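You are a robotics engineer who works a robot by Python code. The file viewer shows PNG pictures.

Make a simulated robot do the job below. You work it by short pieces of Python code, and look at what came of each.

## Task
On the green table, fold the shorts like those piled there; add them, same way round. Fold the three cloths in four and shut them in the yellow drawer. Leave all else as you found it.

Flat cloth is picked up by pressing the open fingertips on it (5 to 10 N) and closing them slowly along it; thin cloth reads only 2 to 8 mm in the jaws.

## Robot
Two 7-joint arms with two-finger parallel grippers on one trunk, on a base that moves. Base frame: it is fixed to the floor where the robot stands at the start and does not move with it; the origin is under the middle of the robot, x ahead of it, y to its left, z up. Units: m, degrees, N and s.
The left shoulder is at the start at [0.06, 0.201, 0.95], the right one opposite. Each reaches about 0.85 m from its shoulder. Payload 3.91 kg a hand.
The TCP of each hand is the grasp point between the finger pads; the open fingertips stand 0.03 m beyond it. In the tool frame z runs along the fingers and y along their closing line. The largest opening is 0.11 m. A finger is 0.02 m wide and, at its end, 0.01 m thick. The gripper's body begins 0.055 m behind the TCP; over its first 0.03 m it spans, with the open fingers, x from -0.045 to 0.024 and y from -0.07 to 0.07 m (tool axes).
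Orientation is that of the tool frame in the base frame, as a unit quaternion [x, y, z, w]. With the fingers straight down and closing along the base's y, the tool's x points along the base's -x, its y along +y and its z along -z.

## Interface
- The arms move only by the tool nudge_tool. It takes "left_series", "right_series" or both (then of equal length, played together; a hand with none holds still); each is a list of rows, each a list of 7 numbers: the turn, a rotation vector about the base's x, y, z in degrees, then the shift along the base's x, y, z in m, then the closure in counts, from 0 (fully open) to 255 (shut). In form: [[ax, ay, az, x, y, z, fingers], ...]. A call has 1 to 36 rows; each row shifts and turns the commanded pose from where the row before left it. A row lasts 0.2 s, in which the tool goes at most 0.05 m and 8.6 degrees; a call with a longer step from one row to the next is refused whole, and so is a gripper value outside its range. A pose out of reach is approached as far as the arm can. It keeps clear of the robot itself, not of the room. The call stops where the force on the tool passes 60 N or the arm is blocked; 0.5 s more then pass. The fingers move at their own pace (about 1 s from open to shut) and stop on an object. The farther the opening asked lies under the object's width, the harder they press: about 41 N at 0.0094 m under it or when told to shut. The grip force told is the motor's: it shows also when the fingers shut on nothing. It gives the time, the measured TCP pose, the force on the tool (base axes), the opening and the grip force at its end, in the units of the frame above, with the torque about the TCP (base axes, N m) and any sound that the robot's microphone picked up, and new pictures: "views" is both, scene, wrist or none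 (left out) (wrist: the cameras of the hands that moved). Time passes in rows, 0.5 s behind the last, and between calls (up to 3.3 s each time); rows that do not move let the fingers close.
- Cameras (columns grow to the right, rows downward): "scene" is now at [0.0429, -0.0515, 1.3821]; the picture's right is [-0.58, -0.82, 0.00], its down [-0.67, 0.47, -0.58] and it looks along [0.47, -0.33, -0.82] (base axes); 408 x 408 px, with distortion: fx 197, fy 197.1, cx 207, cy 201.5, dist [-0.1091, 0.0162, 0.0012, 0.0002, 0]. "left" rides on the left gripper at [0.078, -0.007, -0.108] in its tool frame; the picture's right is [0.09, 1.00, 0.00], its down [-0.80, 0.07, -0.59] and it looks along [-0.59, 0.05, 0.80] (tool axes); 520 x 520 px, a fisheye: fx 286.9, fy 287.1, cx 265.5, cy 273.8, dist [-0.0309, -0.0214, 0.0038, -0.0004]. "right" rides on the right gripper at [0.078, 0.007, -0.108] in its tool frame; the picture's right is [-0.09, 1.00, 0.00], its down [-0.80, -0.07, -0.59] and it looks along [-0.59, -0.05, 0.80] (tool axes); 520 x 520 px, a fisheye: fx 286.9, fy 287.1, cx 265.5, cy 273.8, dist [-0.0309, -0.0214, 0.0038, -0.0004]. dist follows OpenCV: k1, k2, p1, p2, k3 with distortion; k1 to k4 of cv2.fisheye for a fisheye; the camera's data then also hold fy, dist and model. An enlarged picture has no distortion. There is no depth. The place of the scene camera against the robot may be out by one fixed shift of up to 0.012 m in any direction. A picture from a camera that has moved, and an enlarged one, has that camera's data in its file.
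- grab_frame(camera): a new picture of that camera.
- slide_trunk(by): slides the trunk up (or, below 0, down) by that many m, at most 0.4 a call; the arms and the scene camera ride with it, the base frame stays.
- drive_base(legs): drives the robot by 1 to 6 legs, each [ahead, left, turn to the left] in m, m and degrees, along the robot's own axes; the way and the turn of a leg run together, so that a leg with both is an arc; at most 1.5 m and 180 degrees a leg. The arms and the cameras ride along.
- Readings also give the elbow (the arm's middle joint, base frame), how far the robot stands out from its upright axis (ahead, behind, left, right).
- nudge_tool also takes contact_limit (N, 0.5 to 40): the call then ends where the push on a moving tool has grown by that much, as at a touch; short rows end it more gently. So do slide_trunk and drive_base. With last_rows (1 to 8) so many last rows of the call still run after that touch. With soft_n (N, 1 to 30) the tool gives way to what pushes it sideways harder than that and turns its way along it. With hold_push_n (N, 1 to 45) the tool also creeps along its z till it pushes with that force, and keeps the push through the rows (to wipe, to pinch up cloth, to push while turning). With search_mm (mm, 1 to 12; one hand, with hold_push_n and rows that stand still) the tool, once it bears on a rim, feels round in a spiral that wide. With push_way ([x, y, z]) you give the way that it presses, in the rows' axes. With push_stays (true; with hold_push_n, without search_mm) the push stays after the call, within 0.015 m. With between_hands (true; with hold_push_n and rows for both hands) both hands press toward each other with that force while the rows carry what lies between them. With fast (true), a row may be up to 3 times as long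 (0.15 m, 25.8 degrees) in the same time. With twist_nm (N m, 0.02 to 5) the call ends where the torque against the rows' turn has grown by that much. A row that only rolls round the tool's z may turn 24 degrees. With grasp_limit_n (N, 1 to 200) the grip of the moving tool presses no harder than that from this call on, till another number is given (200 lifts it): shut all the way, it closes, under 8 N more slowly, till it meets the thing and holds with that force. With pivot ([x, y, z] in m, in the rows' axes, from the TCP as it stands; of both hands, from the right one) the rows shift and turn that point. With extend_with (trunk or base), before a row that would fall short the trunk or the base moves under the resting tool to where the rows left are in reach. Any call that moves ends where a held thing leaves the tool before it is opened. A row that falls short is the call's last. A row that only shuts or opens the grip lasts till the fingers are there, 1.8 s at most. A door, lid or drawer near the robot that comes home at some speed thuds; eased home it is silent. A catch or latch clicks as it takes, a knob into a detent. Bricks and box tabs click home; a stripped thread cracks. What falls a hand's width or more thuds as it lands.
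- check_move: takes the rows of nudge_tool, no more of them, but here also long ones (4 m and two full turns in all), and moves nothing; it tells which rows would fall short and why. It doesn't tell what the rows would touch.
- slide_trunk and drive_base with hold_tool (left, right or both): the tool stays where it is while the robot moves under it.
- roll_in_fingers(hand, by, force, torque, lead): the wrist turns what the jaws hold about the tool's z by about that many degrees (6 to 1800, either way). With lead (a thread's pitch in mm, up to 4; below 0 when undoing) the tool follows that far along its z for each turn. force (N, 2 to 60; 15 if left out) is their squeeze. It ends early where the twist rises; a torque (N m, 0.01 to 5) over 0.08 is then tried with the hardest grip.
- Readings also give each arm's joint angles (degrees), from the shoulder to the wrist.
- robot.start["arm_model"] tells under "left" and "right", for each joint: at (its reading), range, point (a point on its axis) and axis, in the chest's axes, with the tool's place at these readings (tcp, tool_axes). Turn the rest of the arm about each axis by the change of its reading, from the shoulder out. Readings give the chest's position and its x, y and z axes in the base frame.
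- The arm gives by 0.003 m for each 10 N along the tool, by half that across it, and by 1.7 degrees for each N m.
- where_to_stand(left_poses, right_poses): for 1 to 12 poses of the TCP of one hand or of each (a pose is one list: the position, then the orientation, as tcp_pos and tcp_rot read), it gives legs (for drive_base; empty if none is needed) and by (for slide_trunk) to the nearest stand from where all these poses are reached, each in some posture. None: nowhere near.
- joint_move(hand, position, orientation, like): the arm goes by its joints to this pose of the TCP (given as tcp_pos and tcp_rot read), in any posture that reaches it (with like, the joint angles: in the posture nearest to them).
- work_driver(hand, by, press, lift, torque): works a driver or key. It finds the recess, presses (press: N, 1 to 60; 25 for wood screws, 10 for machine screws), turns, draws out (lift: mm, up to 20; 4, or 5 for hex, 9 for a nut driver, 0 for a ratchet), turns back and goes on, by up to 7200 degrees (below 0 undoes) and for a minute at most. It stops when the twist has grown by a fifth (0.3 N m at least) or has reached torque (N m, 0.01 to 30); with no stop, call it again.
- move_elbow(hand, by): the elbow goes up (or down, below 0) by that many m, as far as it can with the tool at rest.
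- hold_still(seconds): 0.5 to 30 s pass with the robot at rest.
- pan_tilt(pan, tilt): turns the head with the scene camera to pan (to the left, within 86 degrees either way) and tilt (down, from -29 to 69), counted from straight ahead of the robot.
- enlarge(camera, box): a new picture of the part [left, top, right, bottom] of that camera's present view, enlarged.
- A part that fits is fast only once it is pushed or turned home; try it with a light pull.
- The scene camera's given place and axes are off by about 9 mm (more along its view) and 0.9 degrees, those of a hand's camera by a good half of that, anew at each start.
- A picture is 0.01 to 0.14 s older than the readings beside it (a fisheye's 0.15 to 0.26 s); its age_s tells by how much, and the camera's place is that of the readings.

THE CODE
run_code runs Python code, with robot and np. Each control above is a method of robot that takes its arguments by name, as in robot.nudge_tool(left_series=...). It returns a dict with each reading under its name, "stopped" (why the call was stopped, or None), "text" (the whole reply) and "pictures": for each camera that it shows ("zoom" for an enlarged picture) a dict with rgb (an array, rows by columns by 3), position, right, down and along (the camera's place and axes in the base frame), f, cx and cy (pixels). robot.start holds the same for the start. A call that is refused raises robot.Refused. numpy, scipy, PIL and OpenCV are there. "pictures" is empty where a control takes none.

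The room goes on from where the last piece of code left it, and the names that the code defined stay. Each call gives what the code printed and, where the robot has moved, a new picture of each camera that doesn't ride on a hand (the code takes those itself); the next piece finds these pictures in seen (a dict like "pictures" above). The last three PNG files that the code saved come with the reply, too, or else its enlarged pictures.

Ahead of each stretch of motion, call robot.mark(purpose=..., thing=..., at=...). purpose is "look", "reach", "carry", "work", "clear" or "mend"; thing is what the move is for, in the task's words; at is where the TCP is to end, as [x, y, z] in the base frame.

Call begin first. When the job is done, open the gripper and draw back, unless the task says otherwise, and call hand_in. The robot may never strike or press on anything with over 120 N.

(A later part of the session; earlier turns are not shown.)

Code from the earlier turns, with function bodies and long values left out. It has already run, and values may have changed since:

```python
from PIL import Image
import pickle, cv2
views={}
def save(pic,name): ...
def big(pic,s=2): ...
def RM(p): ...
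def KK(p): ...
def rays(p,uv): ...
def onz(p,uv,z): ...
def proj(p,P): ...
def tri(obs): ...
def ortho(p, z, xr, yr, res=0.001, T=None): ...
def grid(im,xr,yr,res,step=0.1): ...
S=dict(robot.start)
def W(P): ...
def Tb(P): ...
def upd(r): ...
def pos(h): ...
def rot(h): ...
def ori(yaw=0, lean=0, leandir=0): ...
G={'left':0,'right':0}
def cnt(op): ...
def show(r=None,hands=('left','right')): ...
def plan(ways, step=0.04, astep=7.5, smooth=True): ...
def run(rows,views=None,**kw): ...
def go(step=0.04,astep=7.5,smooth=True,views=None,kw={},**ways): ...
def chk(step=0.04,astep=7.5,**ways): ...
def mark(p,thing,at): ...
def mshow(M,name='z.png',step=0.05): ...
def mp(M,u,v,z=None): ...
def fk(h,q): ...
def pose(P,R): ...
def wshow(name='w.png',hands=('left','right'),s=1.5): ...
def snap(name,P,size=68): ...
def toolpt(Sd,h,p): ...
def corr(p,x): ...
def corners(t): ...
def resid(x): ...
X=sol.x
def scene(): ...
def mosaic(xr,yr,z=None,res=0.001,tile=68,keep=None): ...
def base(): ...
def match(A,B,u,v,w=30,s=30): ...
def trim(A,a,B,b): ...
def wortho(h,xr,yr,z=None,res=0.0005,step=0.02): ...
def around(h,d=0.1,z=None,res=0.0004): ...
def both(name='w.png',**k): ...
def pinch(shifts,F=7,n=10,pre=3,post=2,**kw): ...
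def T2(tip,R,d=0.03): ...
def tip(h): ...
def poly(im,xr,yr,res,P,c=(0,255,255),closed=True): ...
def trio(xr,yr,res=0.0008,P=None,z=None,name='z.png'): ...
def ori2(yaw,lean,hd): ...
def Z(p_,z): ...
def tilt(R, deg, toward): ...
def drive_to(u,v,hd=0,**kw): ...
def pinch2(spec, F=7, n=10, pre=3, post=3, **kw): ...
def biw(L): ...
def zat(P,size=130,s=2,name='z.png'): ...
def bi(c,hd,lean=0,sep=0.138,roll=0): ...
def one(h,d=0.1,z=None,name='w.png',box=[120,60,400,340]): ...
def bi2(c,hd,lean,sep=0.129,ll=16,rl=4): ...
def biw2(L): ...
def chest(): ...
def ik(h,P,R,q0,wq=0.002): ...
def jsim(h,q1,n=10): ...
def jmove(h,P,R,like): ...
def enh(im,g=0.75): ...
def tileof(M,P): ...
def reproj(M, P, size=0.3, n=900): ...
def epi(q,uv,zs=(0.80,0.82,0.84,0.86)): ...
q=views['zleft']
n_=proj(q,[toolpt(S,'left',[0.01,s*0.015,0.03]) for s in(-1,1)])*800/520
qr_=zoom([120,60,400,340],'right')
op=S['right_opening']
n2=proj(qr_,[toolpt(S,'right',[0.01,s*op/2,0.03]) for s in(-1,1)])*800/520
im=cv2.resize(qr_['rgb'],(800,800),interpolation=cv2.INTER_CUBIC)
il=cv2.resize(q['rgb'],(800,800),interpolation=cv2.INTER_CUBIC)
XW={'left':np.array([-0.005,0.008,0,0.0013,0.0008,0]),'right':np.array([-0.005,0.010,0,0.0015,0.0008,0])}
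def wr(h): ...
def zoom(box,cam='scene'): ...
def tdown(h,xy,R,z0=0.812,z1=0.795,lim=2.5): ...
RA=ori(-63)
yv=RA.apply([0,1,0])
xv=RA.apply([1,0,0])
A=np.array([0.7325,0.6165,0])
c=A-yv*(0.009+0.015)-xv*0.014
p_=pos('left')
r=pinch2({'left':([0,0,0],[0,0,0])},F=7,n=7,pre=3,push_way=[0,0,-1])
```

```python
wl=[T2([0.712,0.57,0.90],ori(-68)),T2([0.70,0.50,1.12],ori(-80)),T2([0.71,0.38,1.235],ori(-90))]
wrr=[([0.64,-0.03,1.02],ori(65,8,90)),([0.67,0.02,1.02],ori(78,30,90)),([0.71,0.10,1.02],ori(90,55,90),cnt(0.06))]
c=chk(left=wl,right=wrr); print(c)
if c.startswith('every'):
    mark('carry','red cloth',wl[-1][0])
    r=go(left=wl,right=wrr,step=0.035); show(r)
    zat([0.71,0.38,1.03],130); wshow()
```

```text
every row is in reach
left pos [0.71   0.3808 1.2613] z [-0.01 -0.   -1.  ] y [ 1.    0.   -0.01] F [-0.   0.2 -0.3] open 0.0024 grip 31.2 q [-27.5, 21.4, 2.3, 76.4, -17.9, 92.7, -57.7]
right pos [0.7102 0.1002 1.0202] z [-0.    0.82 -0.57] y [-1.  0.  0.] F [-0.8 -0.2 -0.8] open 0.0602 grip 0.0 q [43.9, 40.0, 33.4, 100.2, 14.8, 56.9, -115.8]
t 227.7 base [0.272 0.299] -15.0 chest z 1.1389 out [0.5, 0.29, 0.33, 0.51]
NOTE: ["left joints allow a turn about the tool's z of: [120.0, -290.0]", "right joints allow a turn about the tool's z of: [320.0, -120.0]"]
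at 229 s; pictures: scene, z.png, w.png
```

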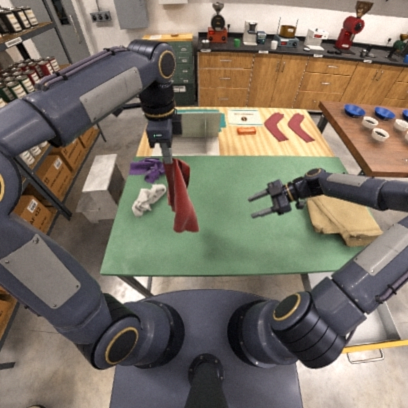

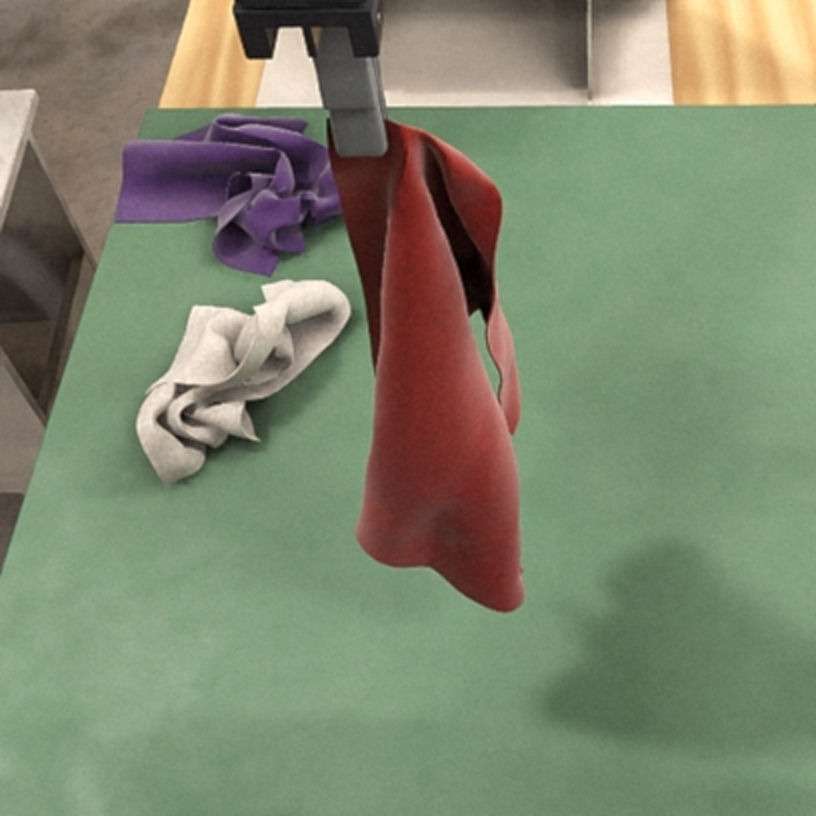

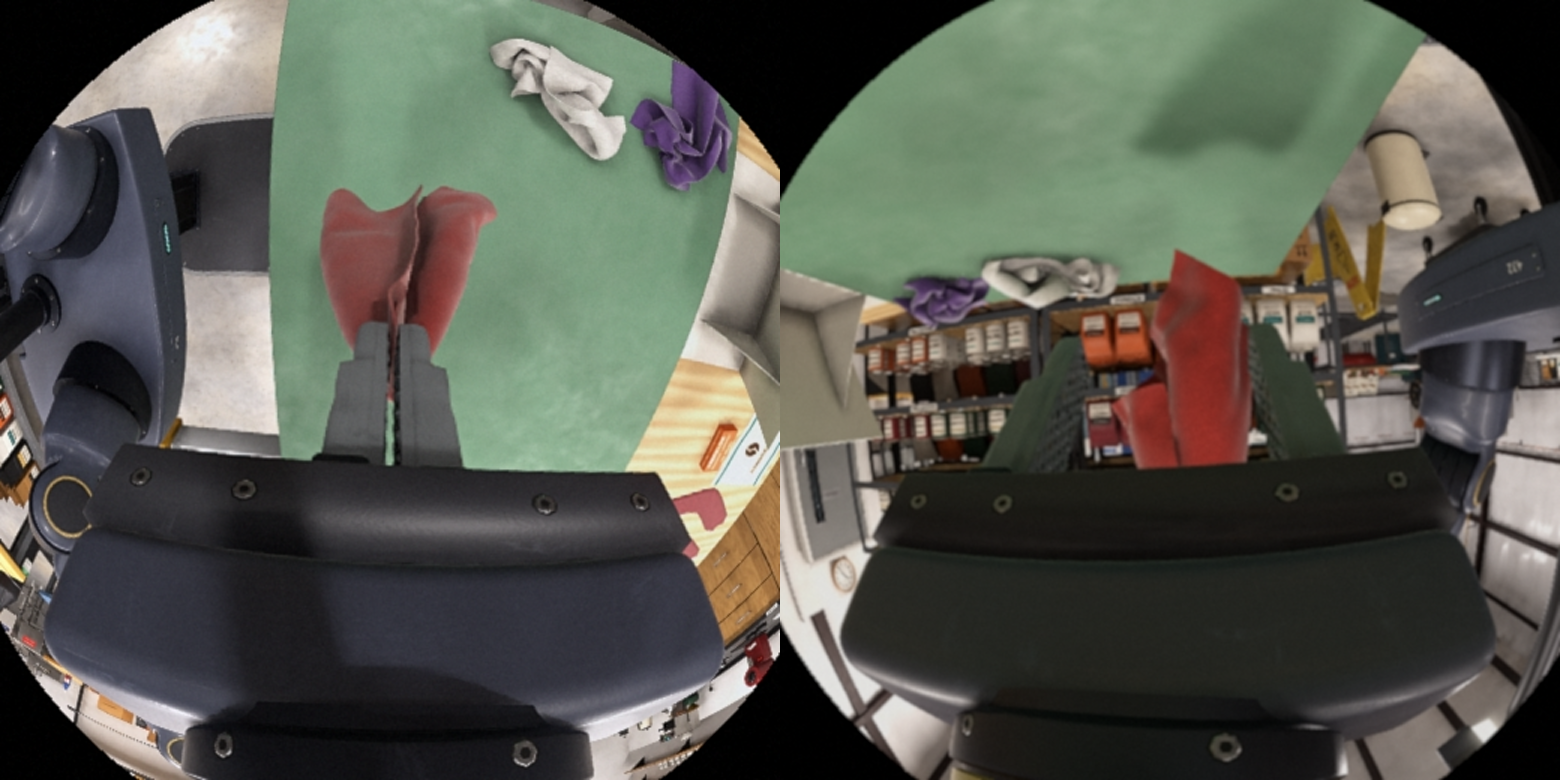

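```python
def zw(h,P,size):
    u,v=proj(wr(h),W(P))[0]; u=np.clip(u-size/2,0,520-size); v=np.clip(v-size/2,0,520-size)
    return zoom([u,v,u+size,v+size],h)
def sq(q,n=660,g=0.7): return enh(cv2.resize(q['rgb'],(n,n),interpolation=cv2.INTER_CUBIC),g)
def three(P,ss=90,sl=170,sr=190,Pl=None,g=0.7):
    V3=[zat(P,ss,name=None),zw('left',P if Pl is None else Pl,sl),zw('right',P,sr)]
    views['V3']=V3; Image.fromarray(np.hstack([sq(q,660,g) for q in V3])).save('z.png'); return V3
def t3(**k):
    V3=views['V3']; o=[]
    for key,uv in k.items():
        i='slr'.index(key); q=V3[i]; o.append((q,(np.array(uv,float)-[660*i,0])*q['rgb'].shape[0]/660))
    P,e=tri(o); print(Tb(P).round(4),np.round(e,4)); return Tb(P)
V3=three([0.70,0.36,1.0],ss=100)
```

```text
at 232 s; pictures: z.png
```

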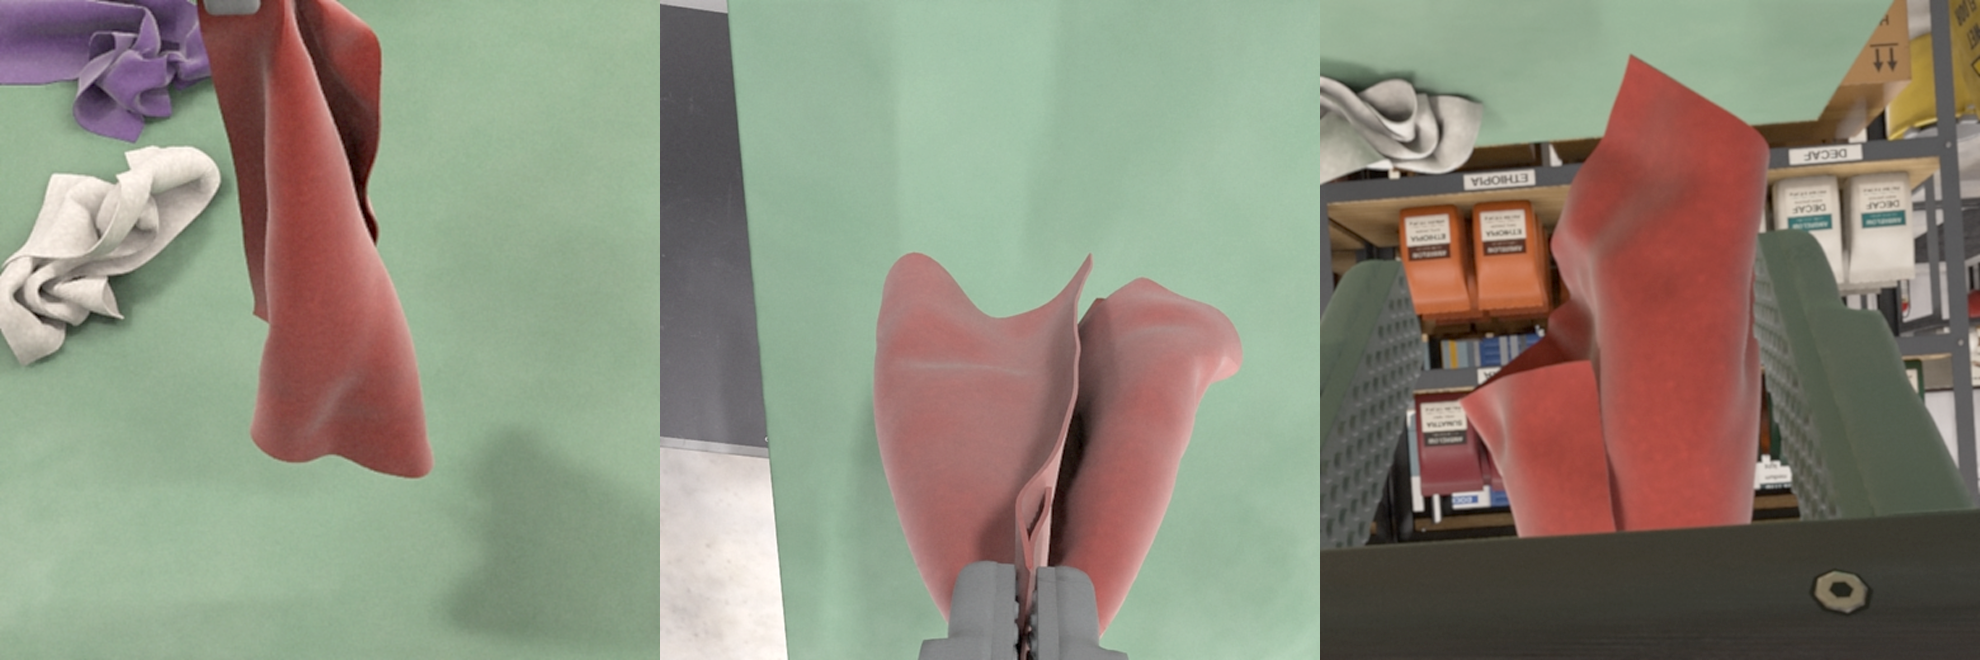

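```python
D_=t3(s=(254,316),l=(1090,254))
def epi3(key,uv,other,ts):
    V3=views['V3']; i='slr'.index(key); q=V3[i]; d=rays(q,(np.array(uv,float)-[660*i,0])*q['rgb'].shape[0]/660)[0]
    im=np.hstack([sq(x) for x in V3]).copy()
    for t in ts:
        P=q['position']+d*t; print(round(t,3),Tb(P).round(3))
        for j in range(3):
            if j!=i:
                w_=proj(V3[j],P)[0]*660/V3[j]['rgb'].shape[0]+[660*j,0]
                if 660*j<w_[0]<660*(j+1): cv2.circle(im,(int(w_[0]),int(w_[1])),3,(0,255,255),-1); cv2.putText(im,'%.2f'%t,(int(w_[0])+4,int(w_[1])),0,0.4,(255,255,0),1)
    Image.fromarray(im).save('z.png')
epi3('r',(1593,362),None,np.arange(0.32,0.46,0.02))
```

```text
[0.7336 0.4118 0.9634] [0.0006 0.0006]
0.32 [0.718 0.287 1.008]
0.34 [0.719 0.307 1.008]
0.36 [0.72  0.327 1.007]
0.38 [0.721 0.347 1.006]
0.4 [0.722 0.367 1.006]
0.42 [0.724 0.386 1.005]
0.44 [0.725 0.406 1.004]
0.46 [0.726 0.426 1.004]
at 232 s; pictures: z.png
```

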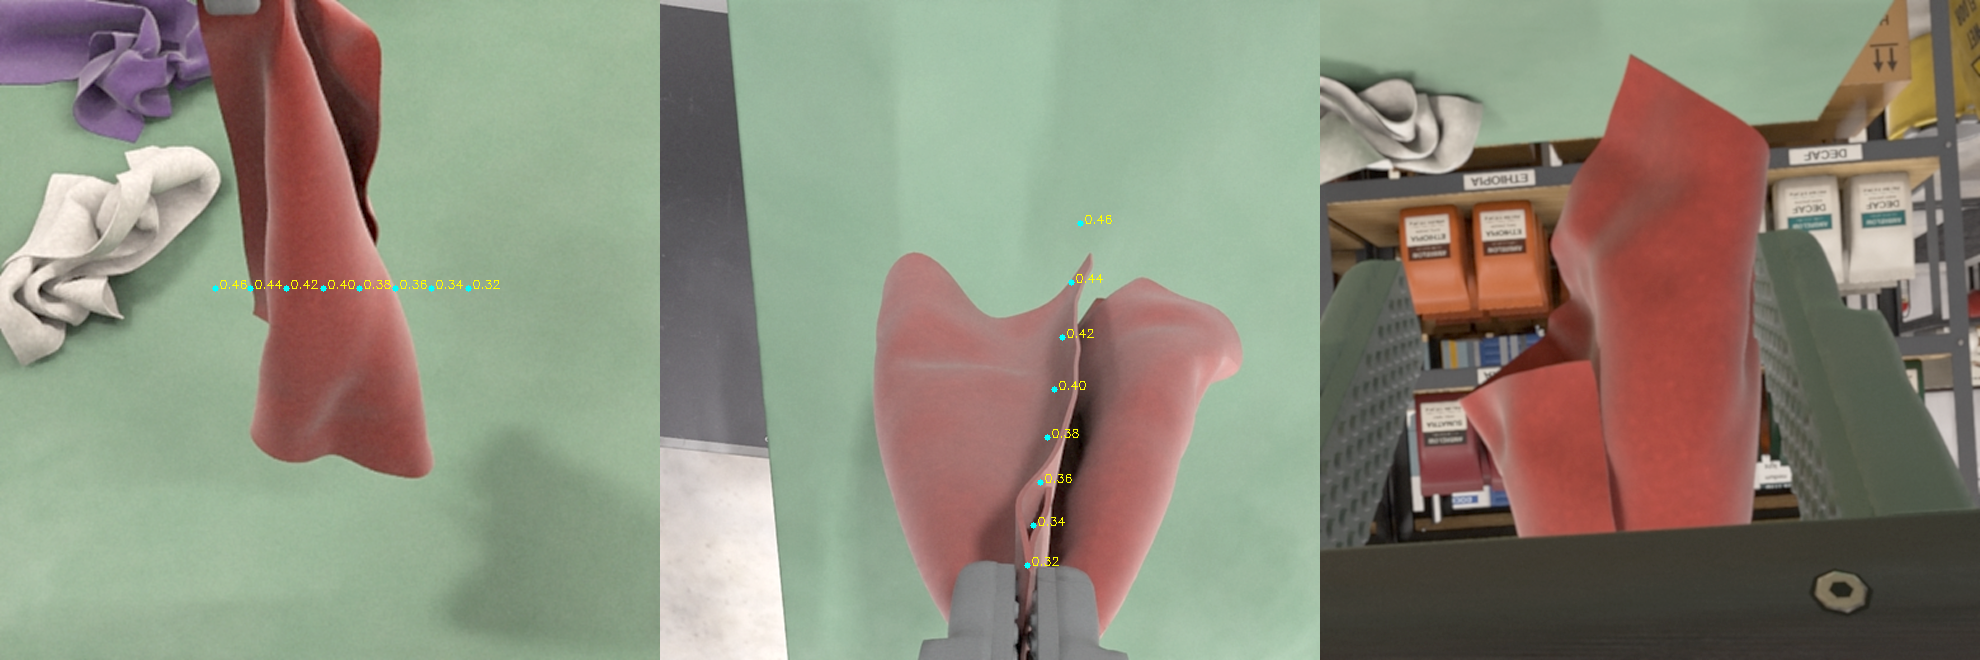

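```python
def side(hd,lean=88,hand='right'):
    # fingers toward heading hd, closing line level, camera underneath
    return ori(hd,lean,hd)
wl=[T2([0.715,0.375,1.24],ori(0)),T2([0.72,0.37,1.25],ori(90))]
RD=side(60,85)
wrr=[([0.66,0.15,1.01],side(75,72)),T2([0.635,0.235,1.00],RD)+(cnt(0.04),)]
c=chk(left=wl,right=wrr); print(c)
if c.startswith('every'):
    mark('reach','red cloth',wrr[-1][0])
    r=go(left=wl,right=wrr,step=0.035,astep=7); show(r)
    r=upd(robot.hold_still(seconds=1.0))
    V3=three([0.70,0.34,1.0],ss=100,sl=170,sr=260)
```

```text
every row is in reach
left pos [0.7208 0.3699 1.2816] z [-0.01 -0.   -1.  ] y [-1.   -0.    0.01] F [ 0.2  0.  -0.5] open 0.0024 grip 30.5 q [-49.2, 26.4, -29.9, 69.4, -5.8, 94.8, 112.7]
right pos [0.6201 0.2075 1.002 ] z [ 0.5   0.86 -0.09] y [-0.86  0.5  -0.  ] F [-0.9 -1.3 -0.8] open 0.0402 grip 0.0 q [83.0, 84.0, 60.3, 137.9, 28.8, 2.3, -148.9]
t 239.4 base [0.272 0.299] -15.0 chest z 1.1387 out [0.51, 0.29, 0.3, 0.6]
NOTE: ["left joints allow a turn about the tool's z of: [300.0, -100.0]", "right joints allow a turn about the tool's z of: [360.0, -210.0]"]
at 240 s; pictures: scene, z.png
```

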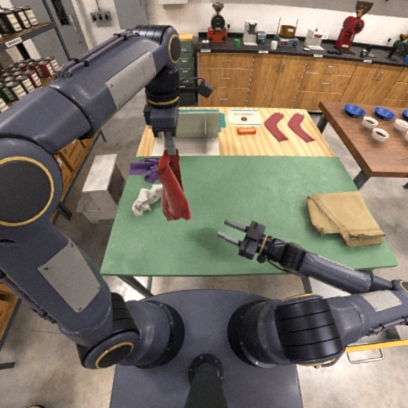

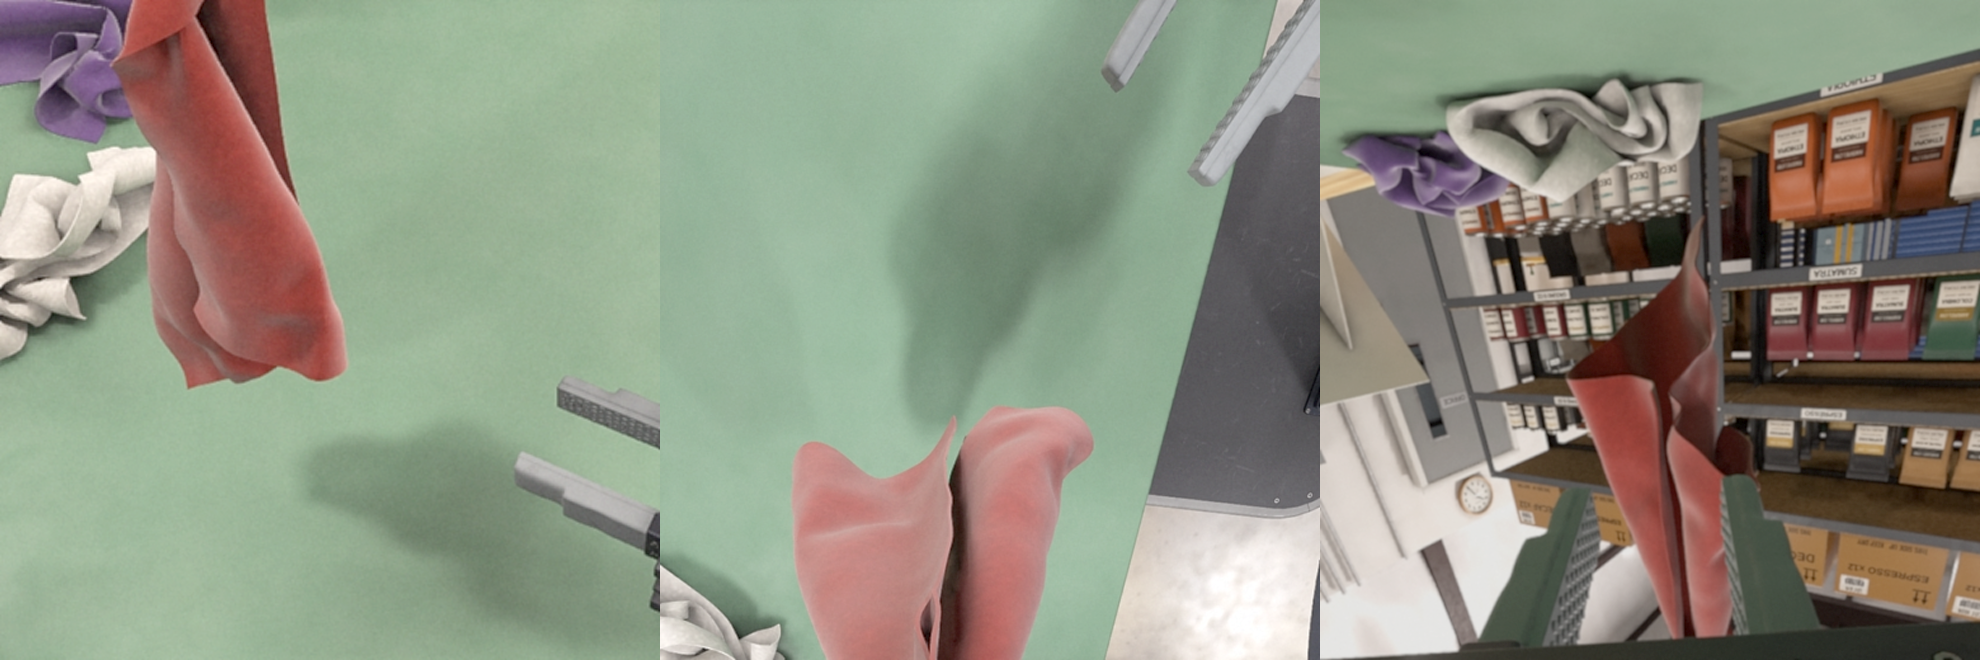

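```python
D_=t3(l=(955,417),r=(1652,381))
t3(l=(810,443),r=(1570,378)); t3(l=(968,436),r=(1672,388)); t3(l=(1000,408),r=(1672,428)); t3(s=(188,388),r=(1700,215))
t3(l=(925,463),r=(1625,376))
a=zw('right',D_,110); b=zw('left',D_,70)
Image.fromarray(np.hstack([sq(a,900),sq(b,900)])).save('z.png')
```

```text
[0.7065 0.3419 0.9818] [0.0021 0.0021]
[0.7815 0.361  0.9856] [0.0027 0.0027]
[0.699  0.3493 0.9866] [0.0021 0.0021]
[0.6878 0.3322 1.0028] [0.0002 0.0002]
[0.7199 0.4356 0.9062] [0.0004 0.0004]
[0.7271 0.3602 0.9832] [0.006 0.006]
at 240 s; pictures: z.png
```

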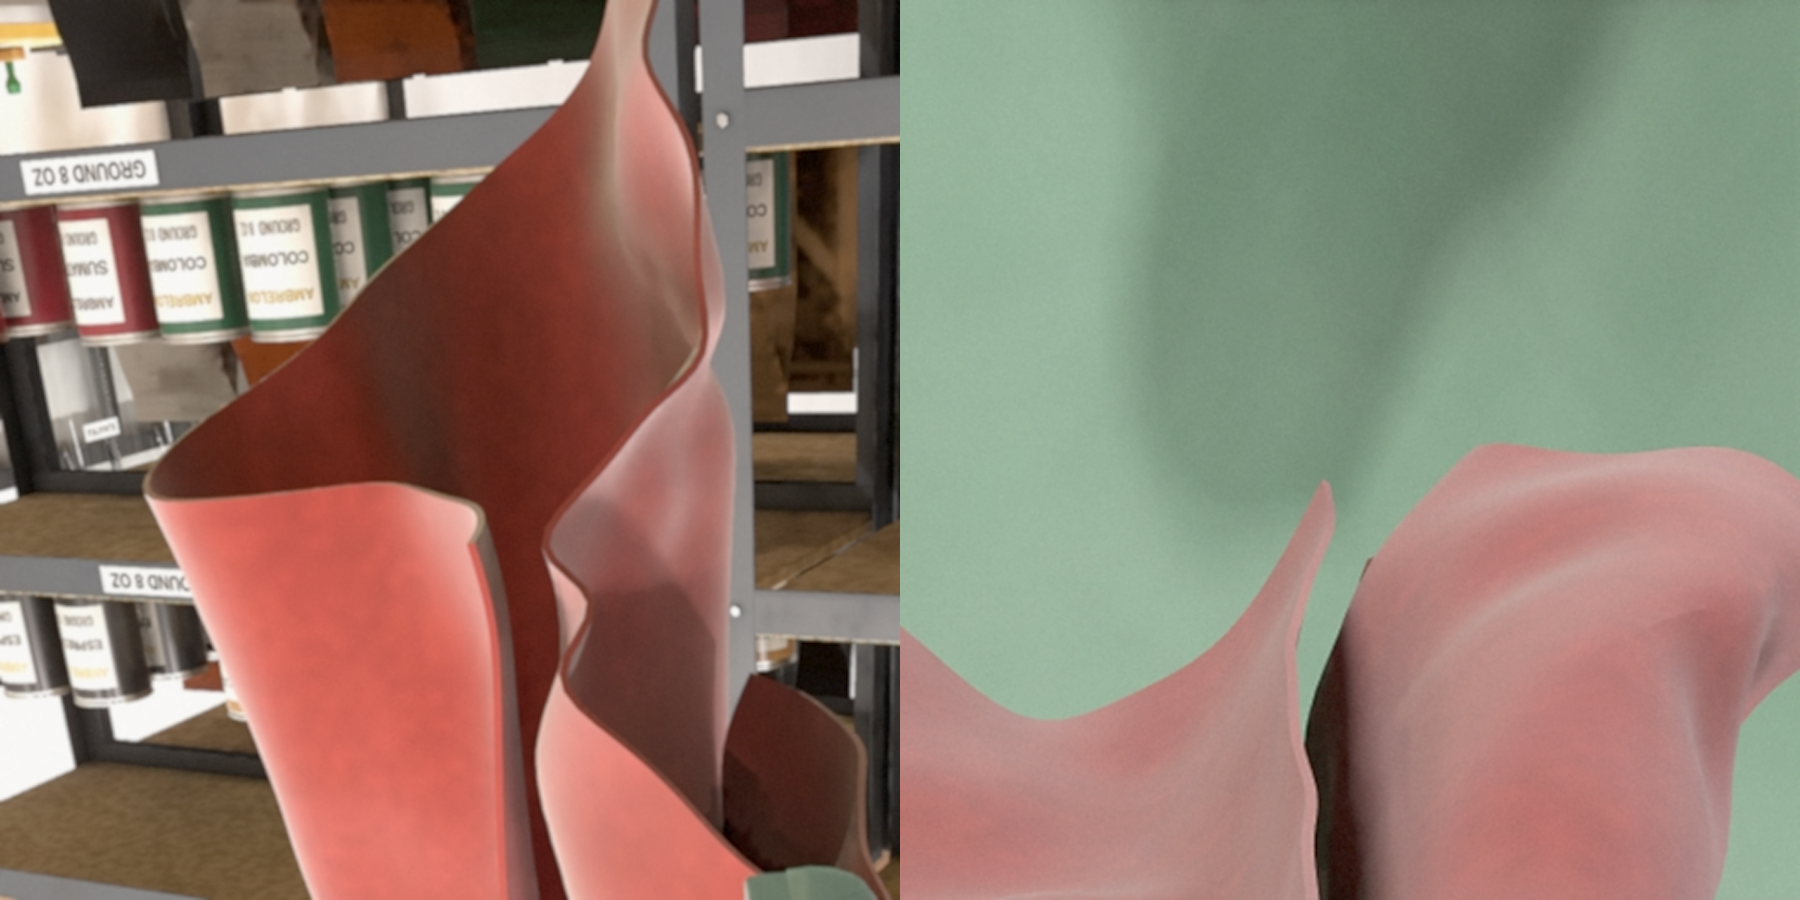

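```python
RD=side(83,86); zt=RD.apply([0,0,1]); yt=RD.apply([0,1,0]); print(zt,yt)
E=np.array([0.707,0.343,0.993])
pre=E-yt*0.010-zt*0.035
wrr=[T2(pre,RD)+(cnt(0.028),)]
c=chk(right=wrr+[T2(pre+zt*0.055,RD)]); print(c)
def overlay(h,q,depth=(0,),n=900):
    im=sq(q,n).copy(); o=S[h+'_opening']
    for dz in depth:
        for s in(-1,1):
            c=proj(q,[toolpt(S,h,[a,s*(o/2+b),0.03+dz]) for a,b in((-.01,0),(.01,0),(.01,.01),(-.01,.01))])*n/520
            cv2.polylines(im,[c.astype(np.int32)],True,(0,255,255),1)
    return im
if c.startswith('every'):
    mark('reach','red cloth',wrr[-1][0])
    r=go(right=wrr,step=0.025,astep=6); show(r,('right',))
    a=zw('right',E,150); b=zw('left',E,90); views['V3']=[zat(E,60,name=None),b,a]
    Image.fromarray(np.hstack([sq(views['V3'][0]),sq(b),overlay('right',a,(0.035,),660)])).save('z.png')
```

```text
[ 0.12157248  0.99012836 -0.06975647] [-0.99254615  0.12186934  0.        ]
every row is in reach
right pos [0.7088 0.2781 0.9979] z [ 0.12  0.99 -0.07] y [-0.99  0.13  0.  ] F [-1.2 -0.3 -1.7] open 0.0278 grip 0.1 q [47.1, 74.0, 50.5, 108.6, 31.1, 30.6, -134.8]
t 241.9 base [0.272 0.299] -15.0 chest z 1.139 out [0.51, 0.29, 0.3, 0.54]
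NOTE: ["right joints allow a turn about the tool's z of: [330.0, -110.0]"]
at 242 s; pictures: scene, z.png
```

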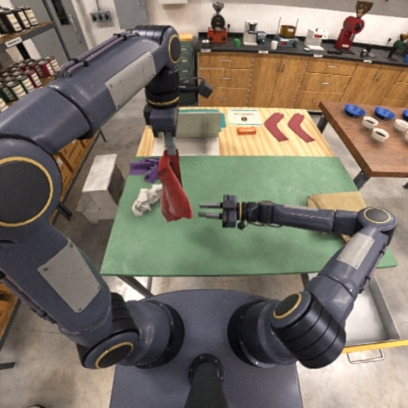

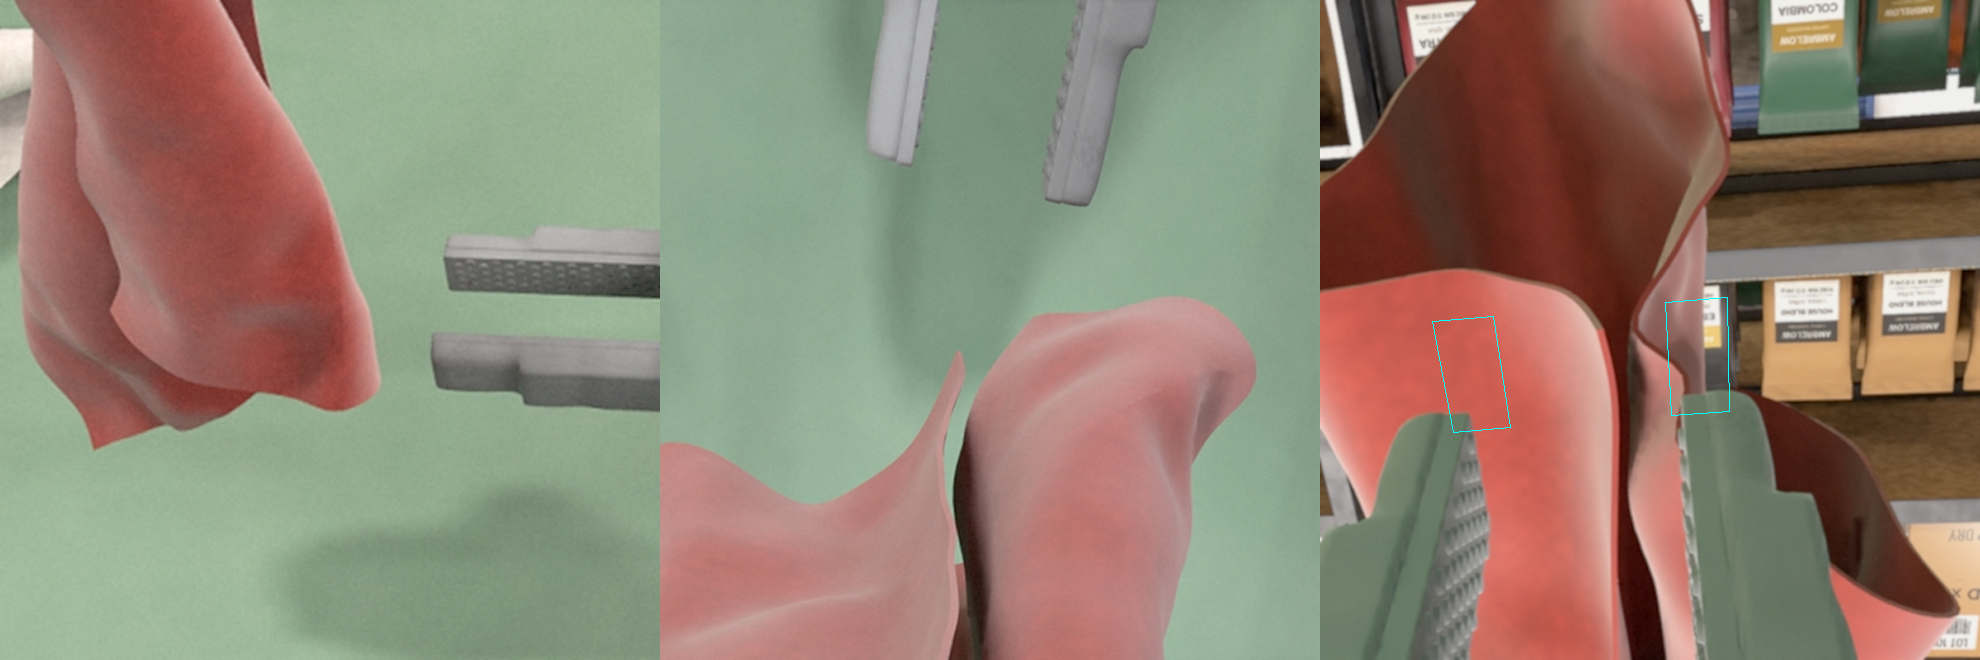

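```python
D_=t3(l=(960,352),r=(1601,328)); print((D_-tip('right'))@yt,(D_-tip('right'))@zt,D_[2]-tip('right')[2])
t0=tip('right'); off=(D_-t0)@yt; dep=(D_-t0)@zt
p1=t0+yt*(off-0.0115); p1[2]=D_[2]+0.014
mark('reach','red cloth',p1+zt*(dep-0.012))
r=go(right=[T2(p1+zt*0.012,RD),T2(p1+zt*(dep+0.017),RD)],step=0.008); show(r,('right',))
E=tip('right')
a=zw('right',E,150); b=zw('left',E,90); views['V3']=[zat(E,60,name=None),b,a]
Image.fromarray(np.hstack([sq(x) for x in views['V3']])).save('z.png')
```

```text
[0.713  0.3399 0.9858] [0.0001 0.0001]
0.0034135593476577308 0.03248158658885301 -0.009943201408232016
right pos [0.7232 0.3262 0.9983] z [ 0.12  0.99 -0.07] y [-0.99  0.12 -0.  ] F [-0.6 -0.5 -1.8] open 0.0278 grip 0.1 q [40.4, 78.8, 52.2, 105.2, 31.6, 25.4, -134.6]
t 244.2 base [0.272 0.299] -15.0 chest z 1.139 out [0.51, 0.29, 0.3, 0.5]
NOTE: ["right joints allow a turn about the tool's z of: [330.0, -110.0]"]
at 245 s; pictures: scene, z.png
```

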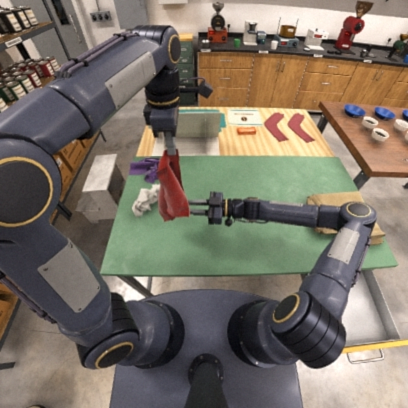

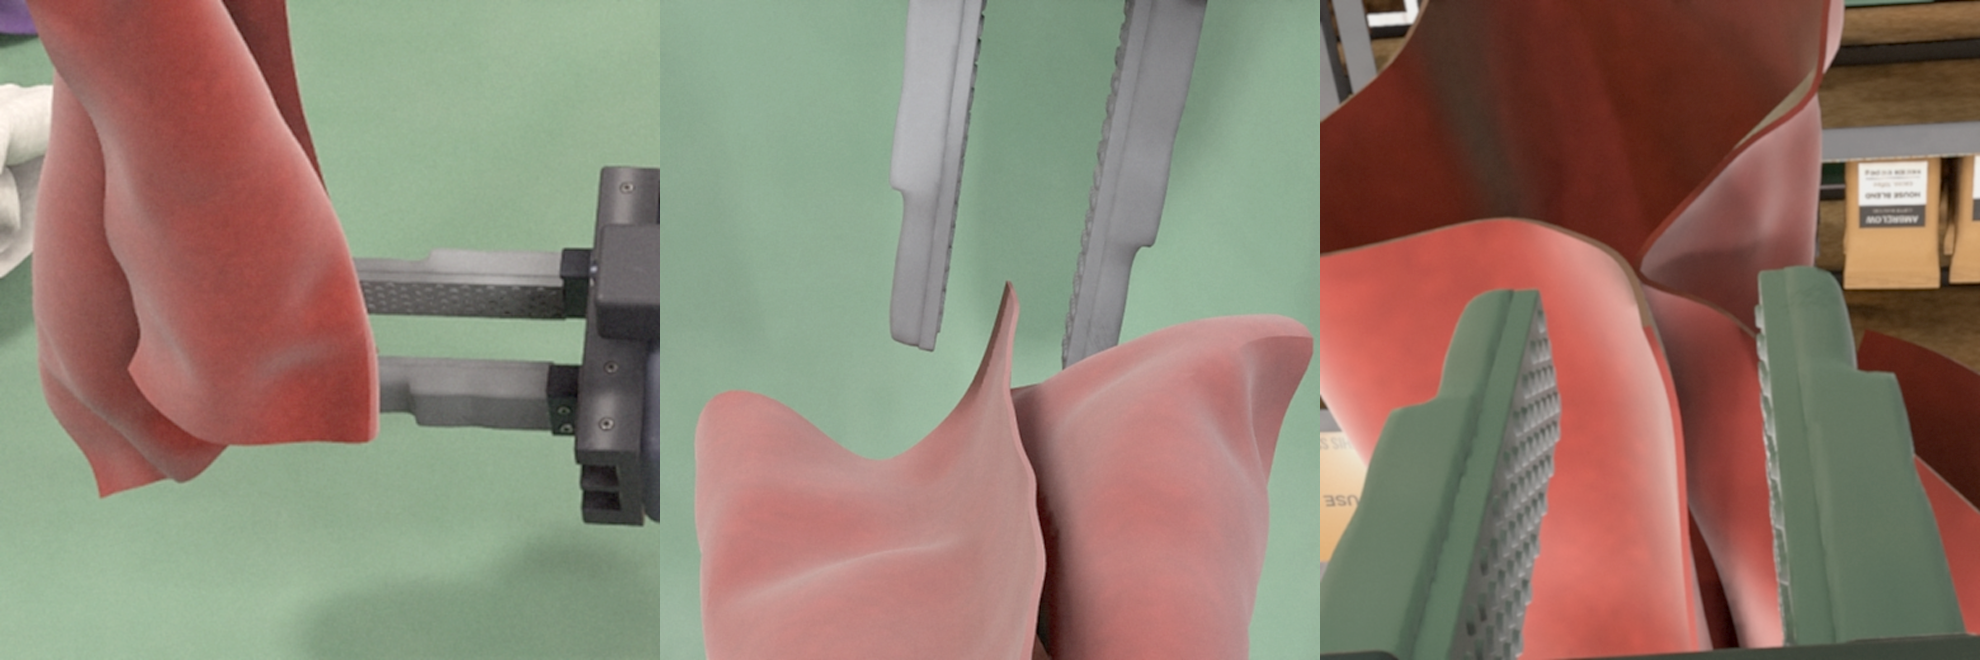

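```python
mark('work','red cloth',pos('right')+zt*0.005)
r=go(right=[(pos('right')+zt*0.006+[0,0,-0.002],None,G['right']),(None,None,255),(None,None,255)],step=0.008,smooth=False); show(r,('right',))
E=tip('right')
a=zw('right',E,150); b=zw('left',E,90); views['V3']=[zat(E,60,name=None),b,a]
Image.fromarray(np.hstack([sq(x) for x in views['V3']])).save('z.png')
```

```text
right pos [0.7241 0.3322 0.9965] z [ 0.12  0.99 -0.07] y [-0.99  0.12 -0.  ] F [-1.  -0.6 -1.8] open 0.0019 grip 41.4 q [39.7, 79.6, 52.3, 104.8, 31.6, 24.7, -134.7]
t 246.1 base [0.272 0.299] -15.0 chest z 1.139 out [0.51, 0.29, 0.3, 0.5]
NOTE: ["right joints allow a turn about the tool's z of: [330.0, -110.0]"]
at 247 s; pictures: scene, z.png
```

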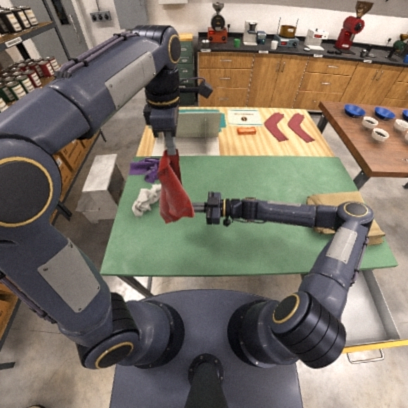

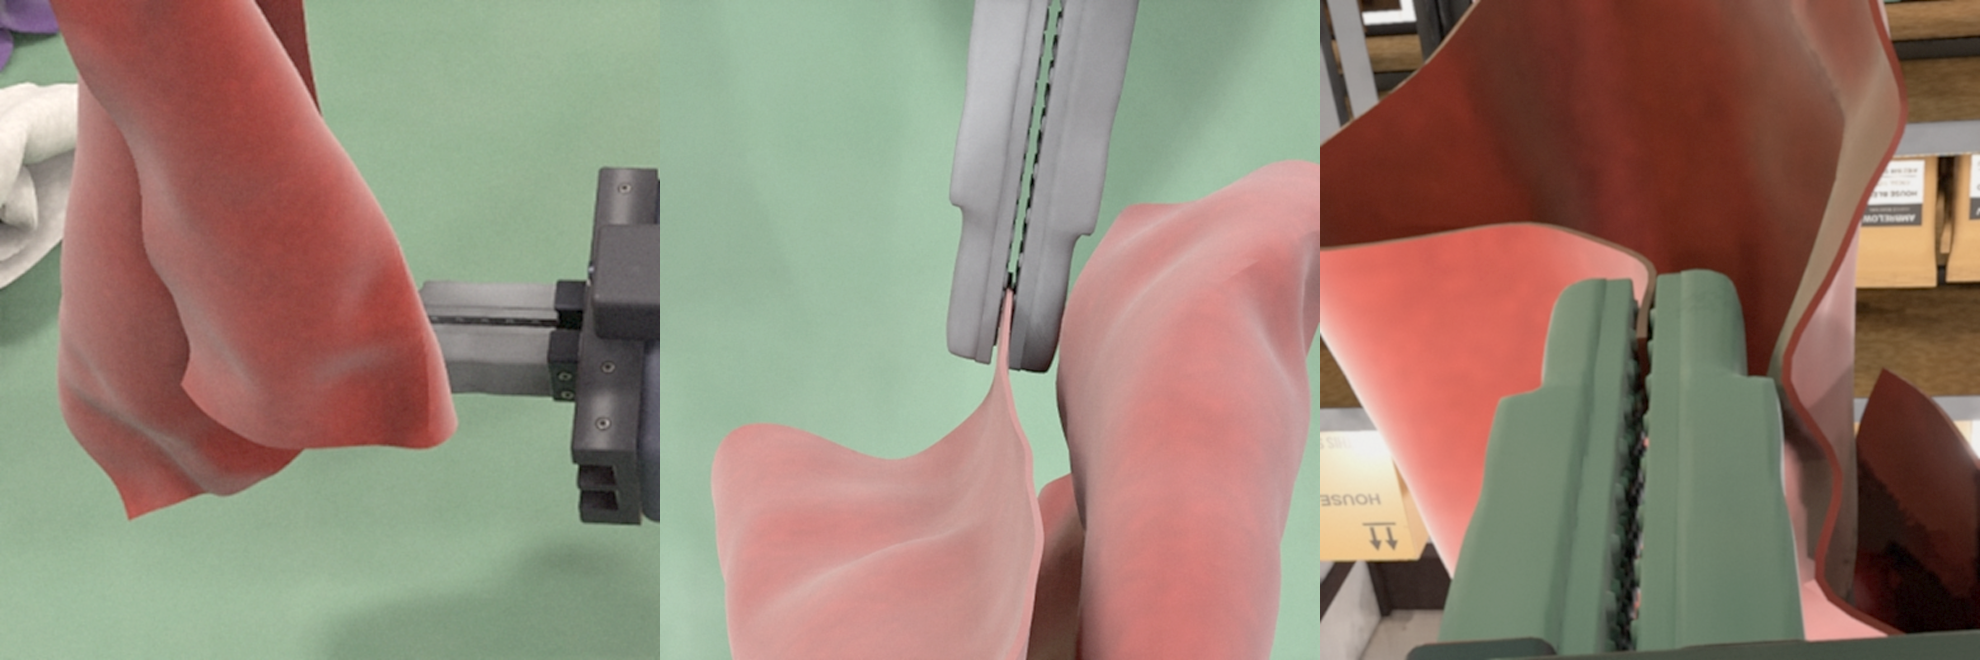

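```python
Lr=0.255
wl=[];wrr=[]
c0=(tip('left')+tip('right'))/2; c1=np.array([0.70,0.29,1.13])
for s in (0.25,0.5,0.75,1.0):
    a=np.radians(90*s); e=np.array([0,np.sin(a),np.cos(a)]); c=c0+(c1-c0)*s
    wl.append(T2(c+e*Lr/2,ori(90,45*s,-90))); wrr.append(T2(c-e*Lr/2,side(83+7*s,86*(1-s)+5*s)))
c=chk(left=wl,right=wrr); print(c)
if c.startswith('every'):
    mark('work','red cloth',wrr[-1][0])
    r=go(left=wl,right=wrr,step=0.03,astep=6); show(r)
    zat([0.70,0.29,1.02],170); wshow()
```

```text
every row is in reach
left pos [0.6992 0.4388 1.1511] z [ 0.   -0.71 -0.71] y [-1.   -0.01  0.  ] F [ 0.2 -1.8 -0.3] open 0.0024 grip 30.5 q [-18.8, 16.5, -29.8, 103.1, 35.2, 70.1, 67.0]
right pos [0.7    0.1605 1.1602] z [ 0.    0.09 -1.  ] y [-1.  0. -0.] F [-0.7  1.8 -0.5] open 0.0019 grip 40.5 q [-8.2, 19.6, 14.5, 94.9, -19.4, 72.9, -62.6]
t 251.2 base [0.272 0.299] -15.0 chest z 1.139 out [0.49, 0.29, 0.36, 0.37]
NOTE: ["left joints allow a turn about the tool's z of: [250.0, -110.0]", "right joints allow a turn about the tool's z of: [250.0, -140.0]"]
at 252 s; pictures: scene, z.png, w.png
```

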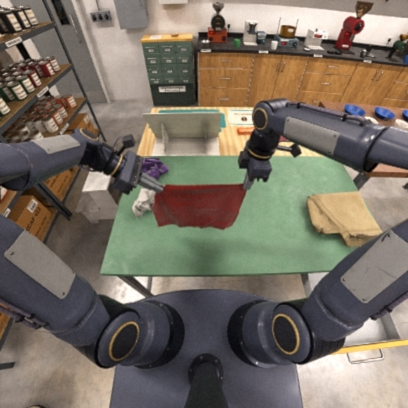

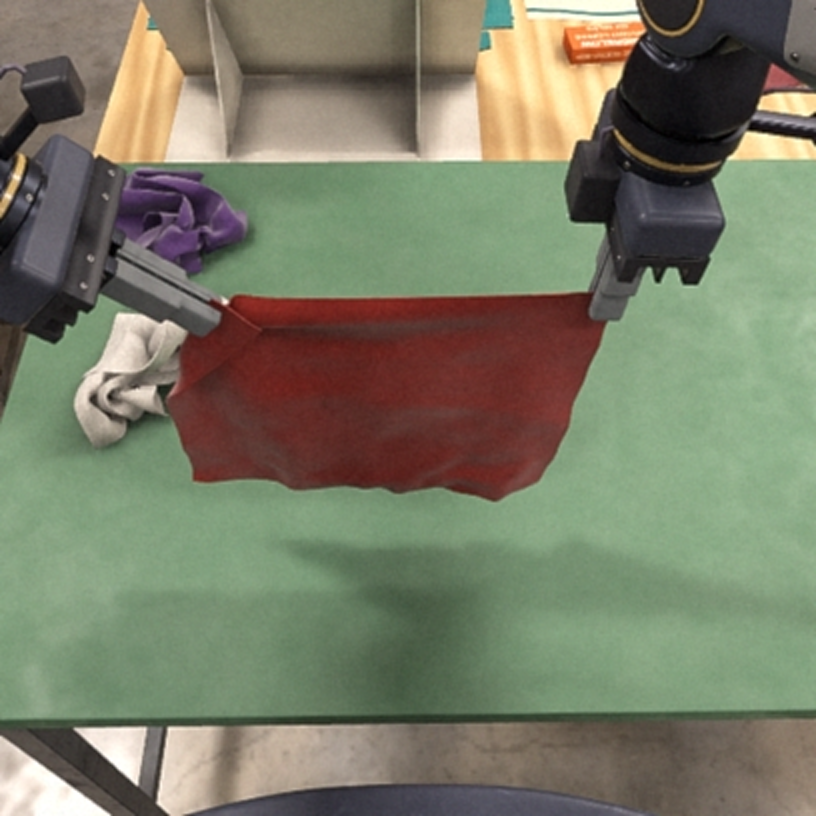

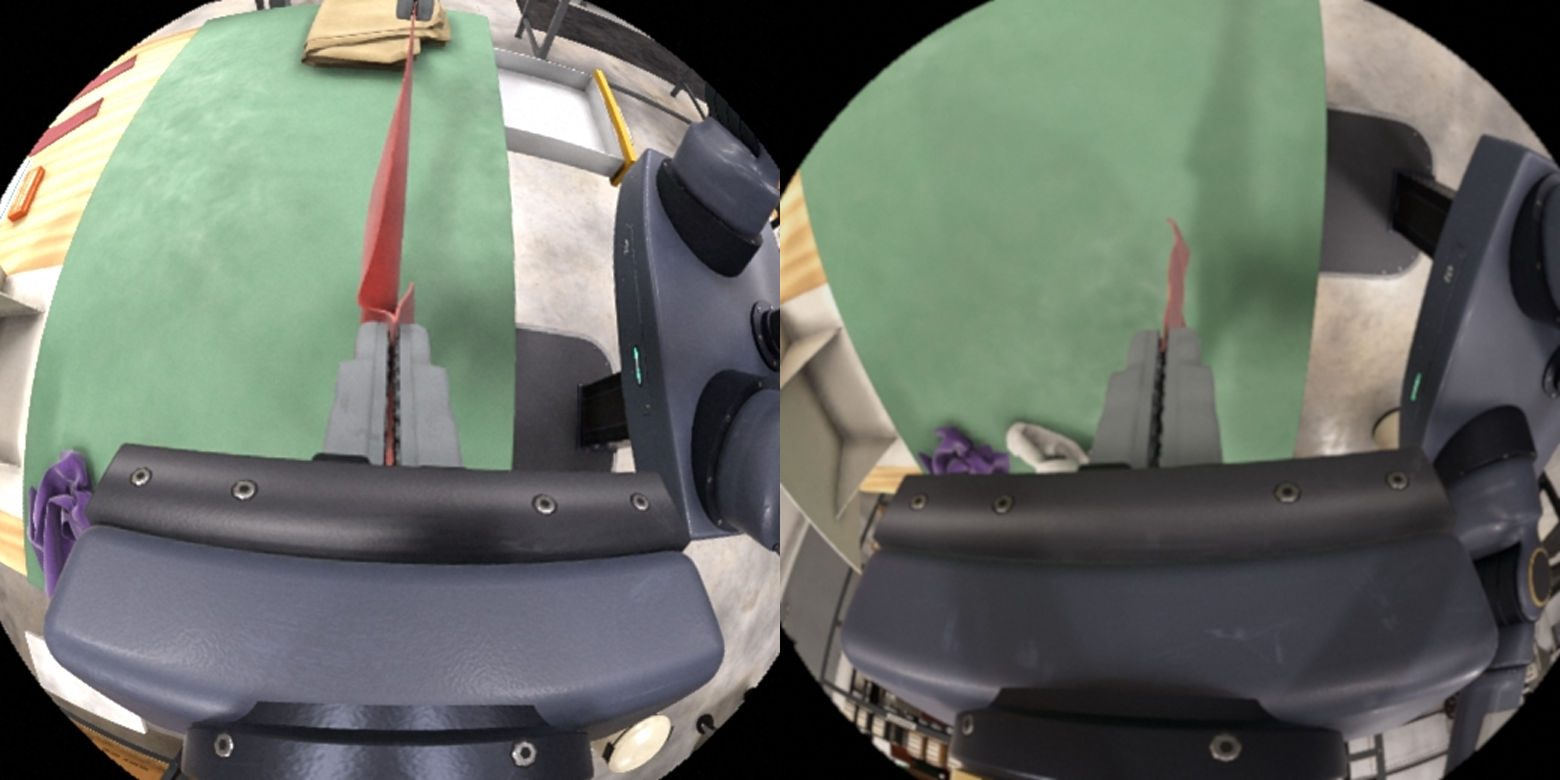

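```python
def onu(q,uv,u):
    c=Tb(q['position']); d=Tb(rays(q,uv)); return c+d*((u-c[0])/d[:,0])[:,None]
q=views['z']; print(onu(q,np.array([(193,480),(500,500),(535,485),(600,295),(235,295),(168,400),(262,330)])/2,0.70).round(3))
a=zat([0.70,0.29,1.0],110,name=None); b=zw('right',[0.70,0.2,0.95],200)
Image.fromarray(np.hstack([sq(a,1000,0.6),sq(b,1000)])).save('z.png')
```

```text
[[0.7   0.472 0.917]
 [0.7   0.211 0.868]
 [0.7   0.182 0.893]
 [0.7   0.166 1.142]
 [0.7   0.399 1.15 ]
 [0.7   0.466 1.035]
 [0.7   0.387 1.114]]
at 254 s; pictures: z.png
```

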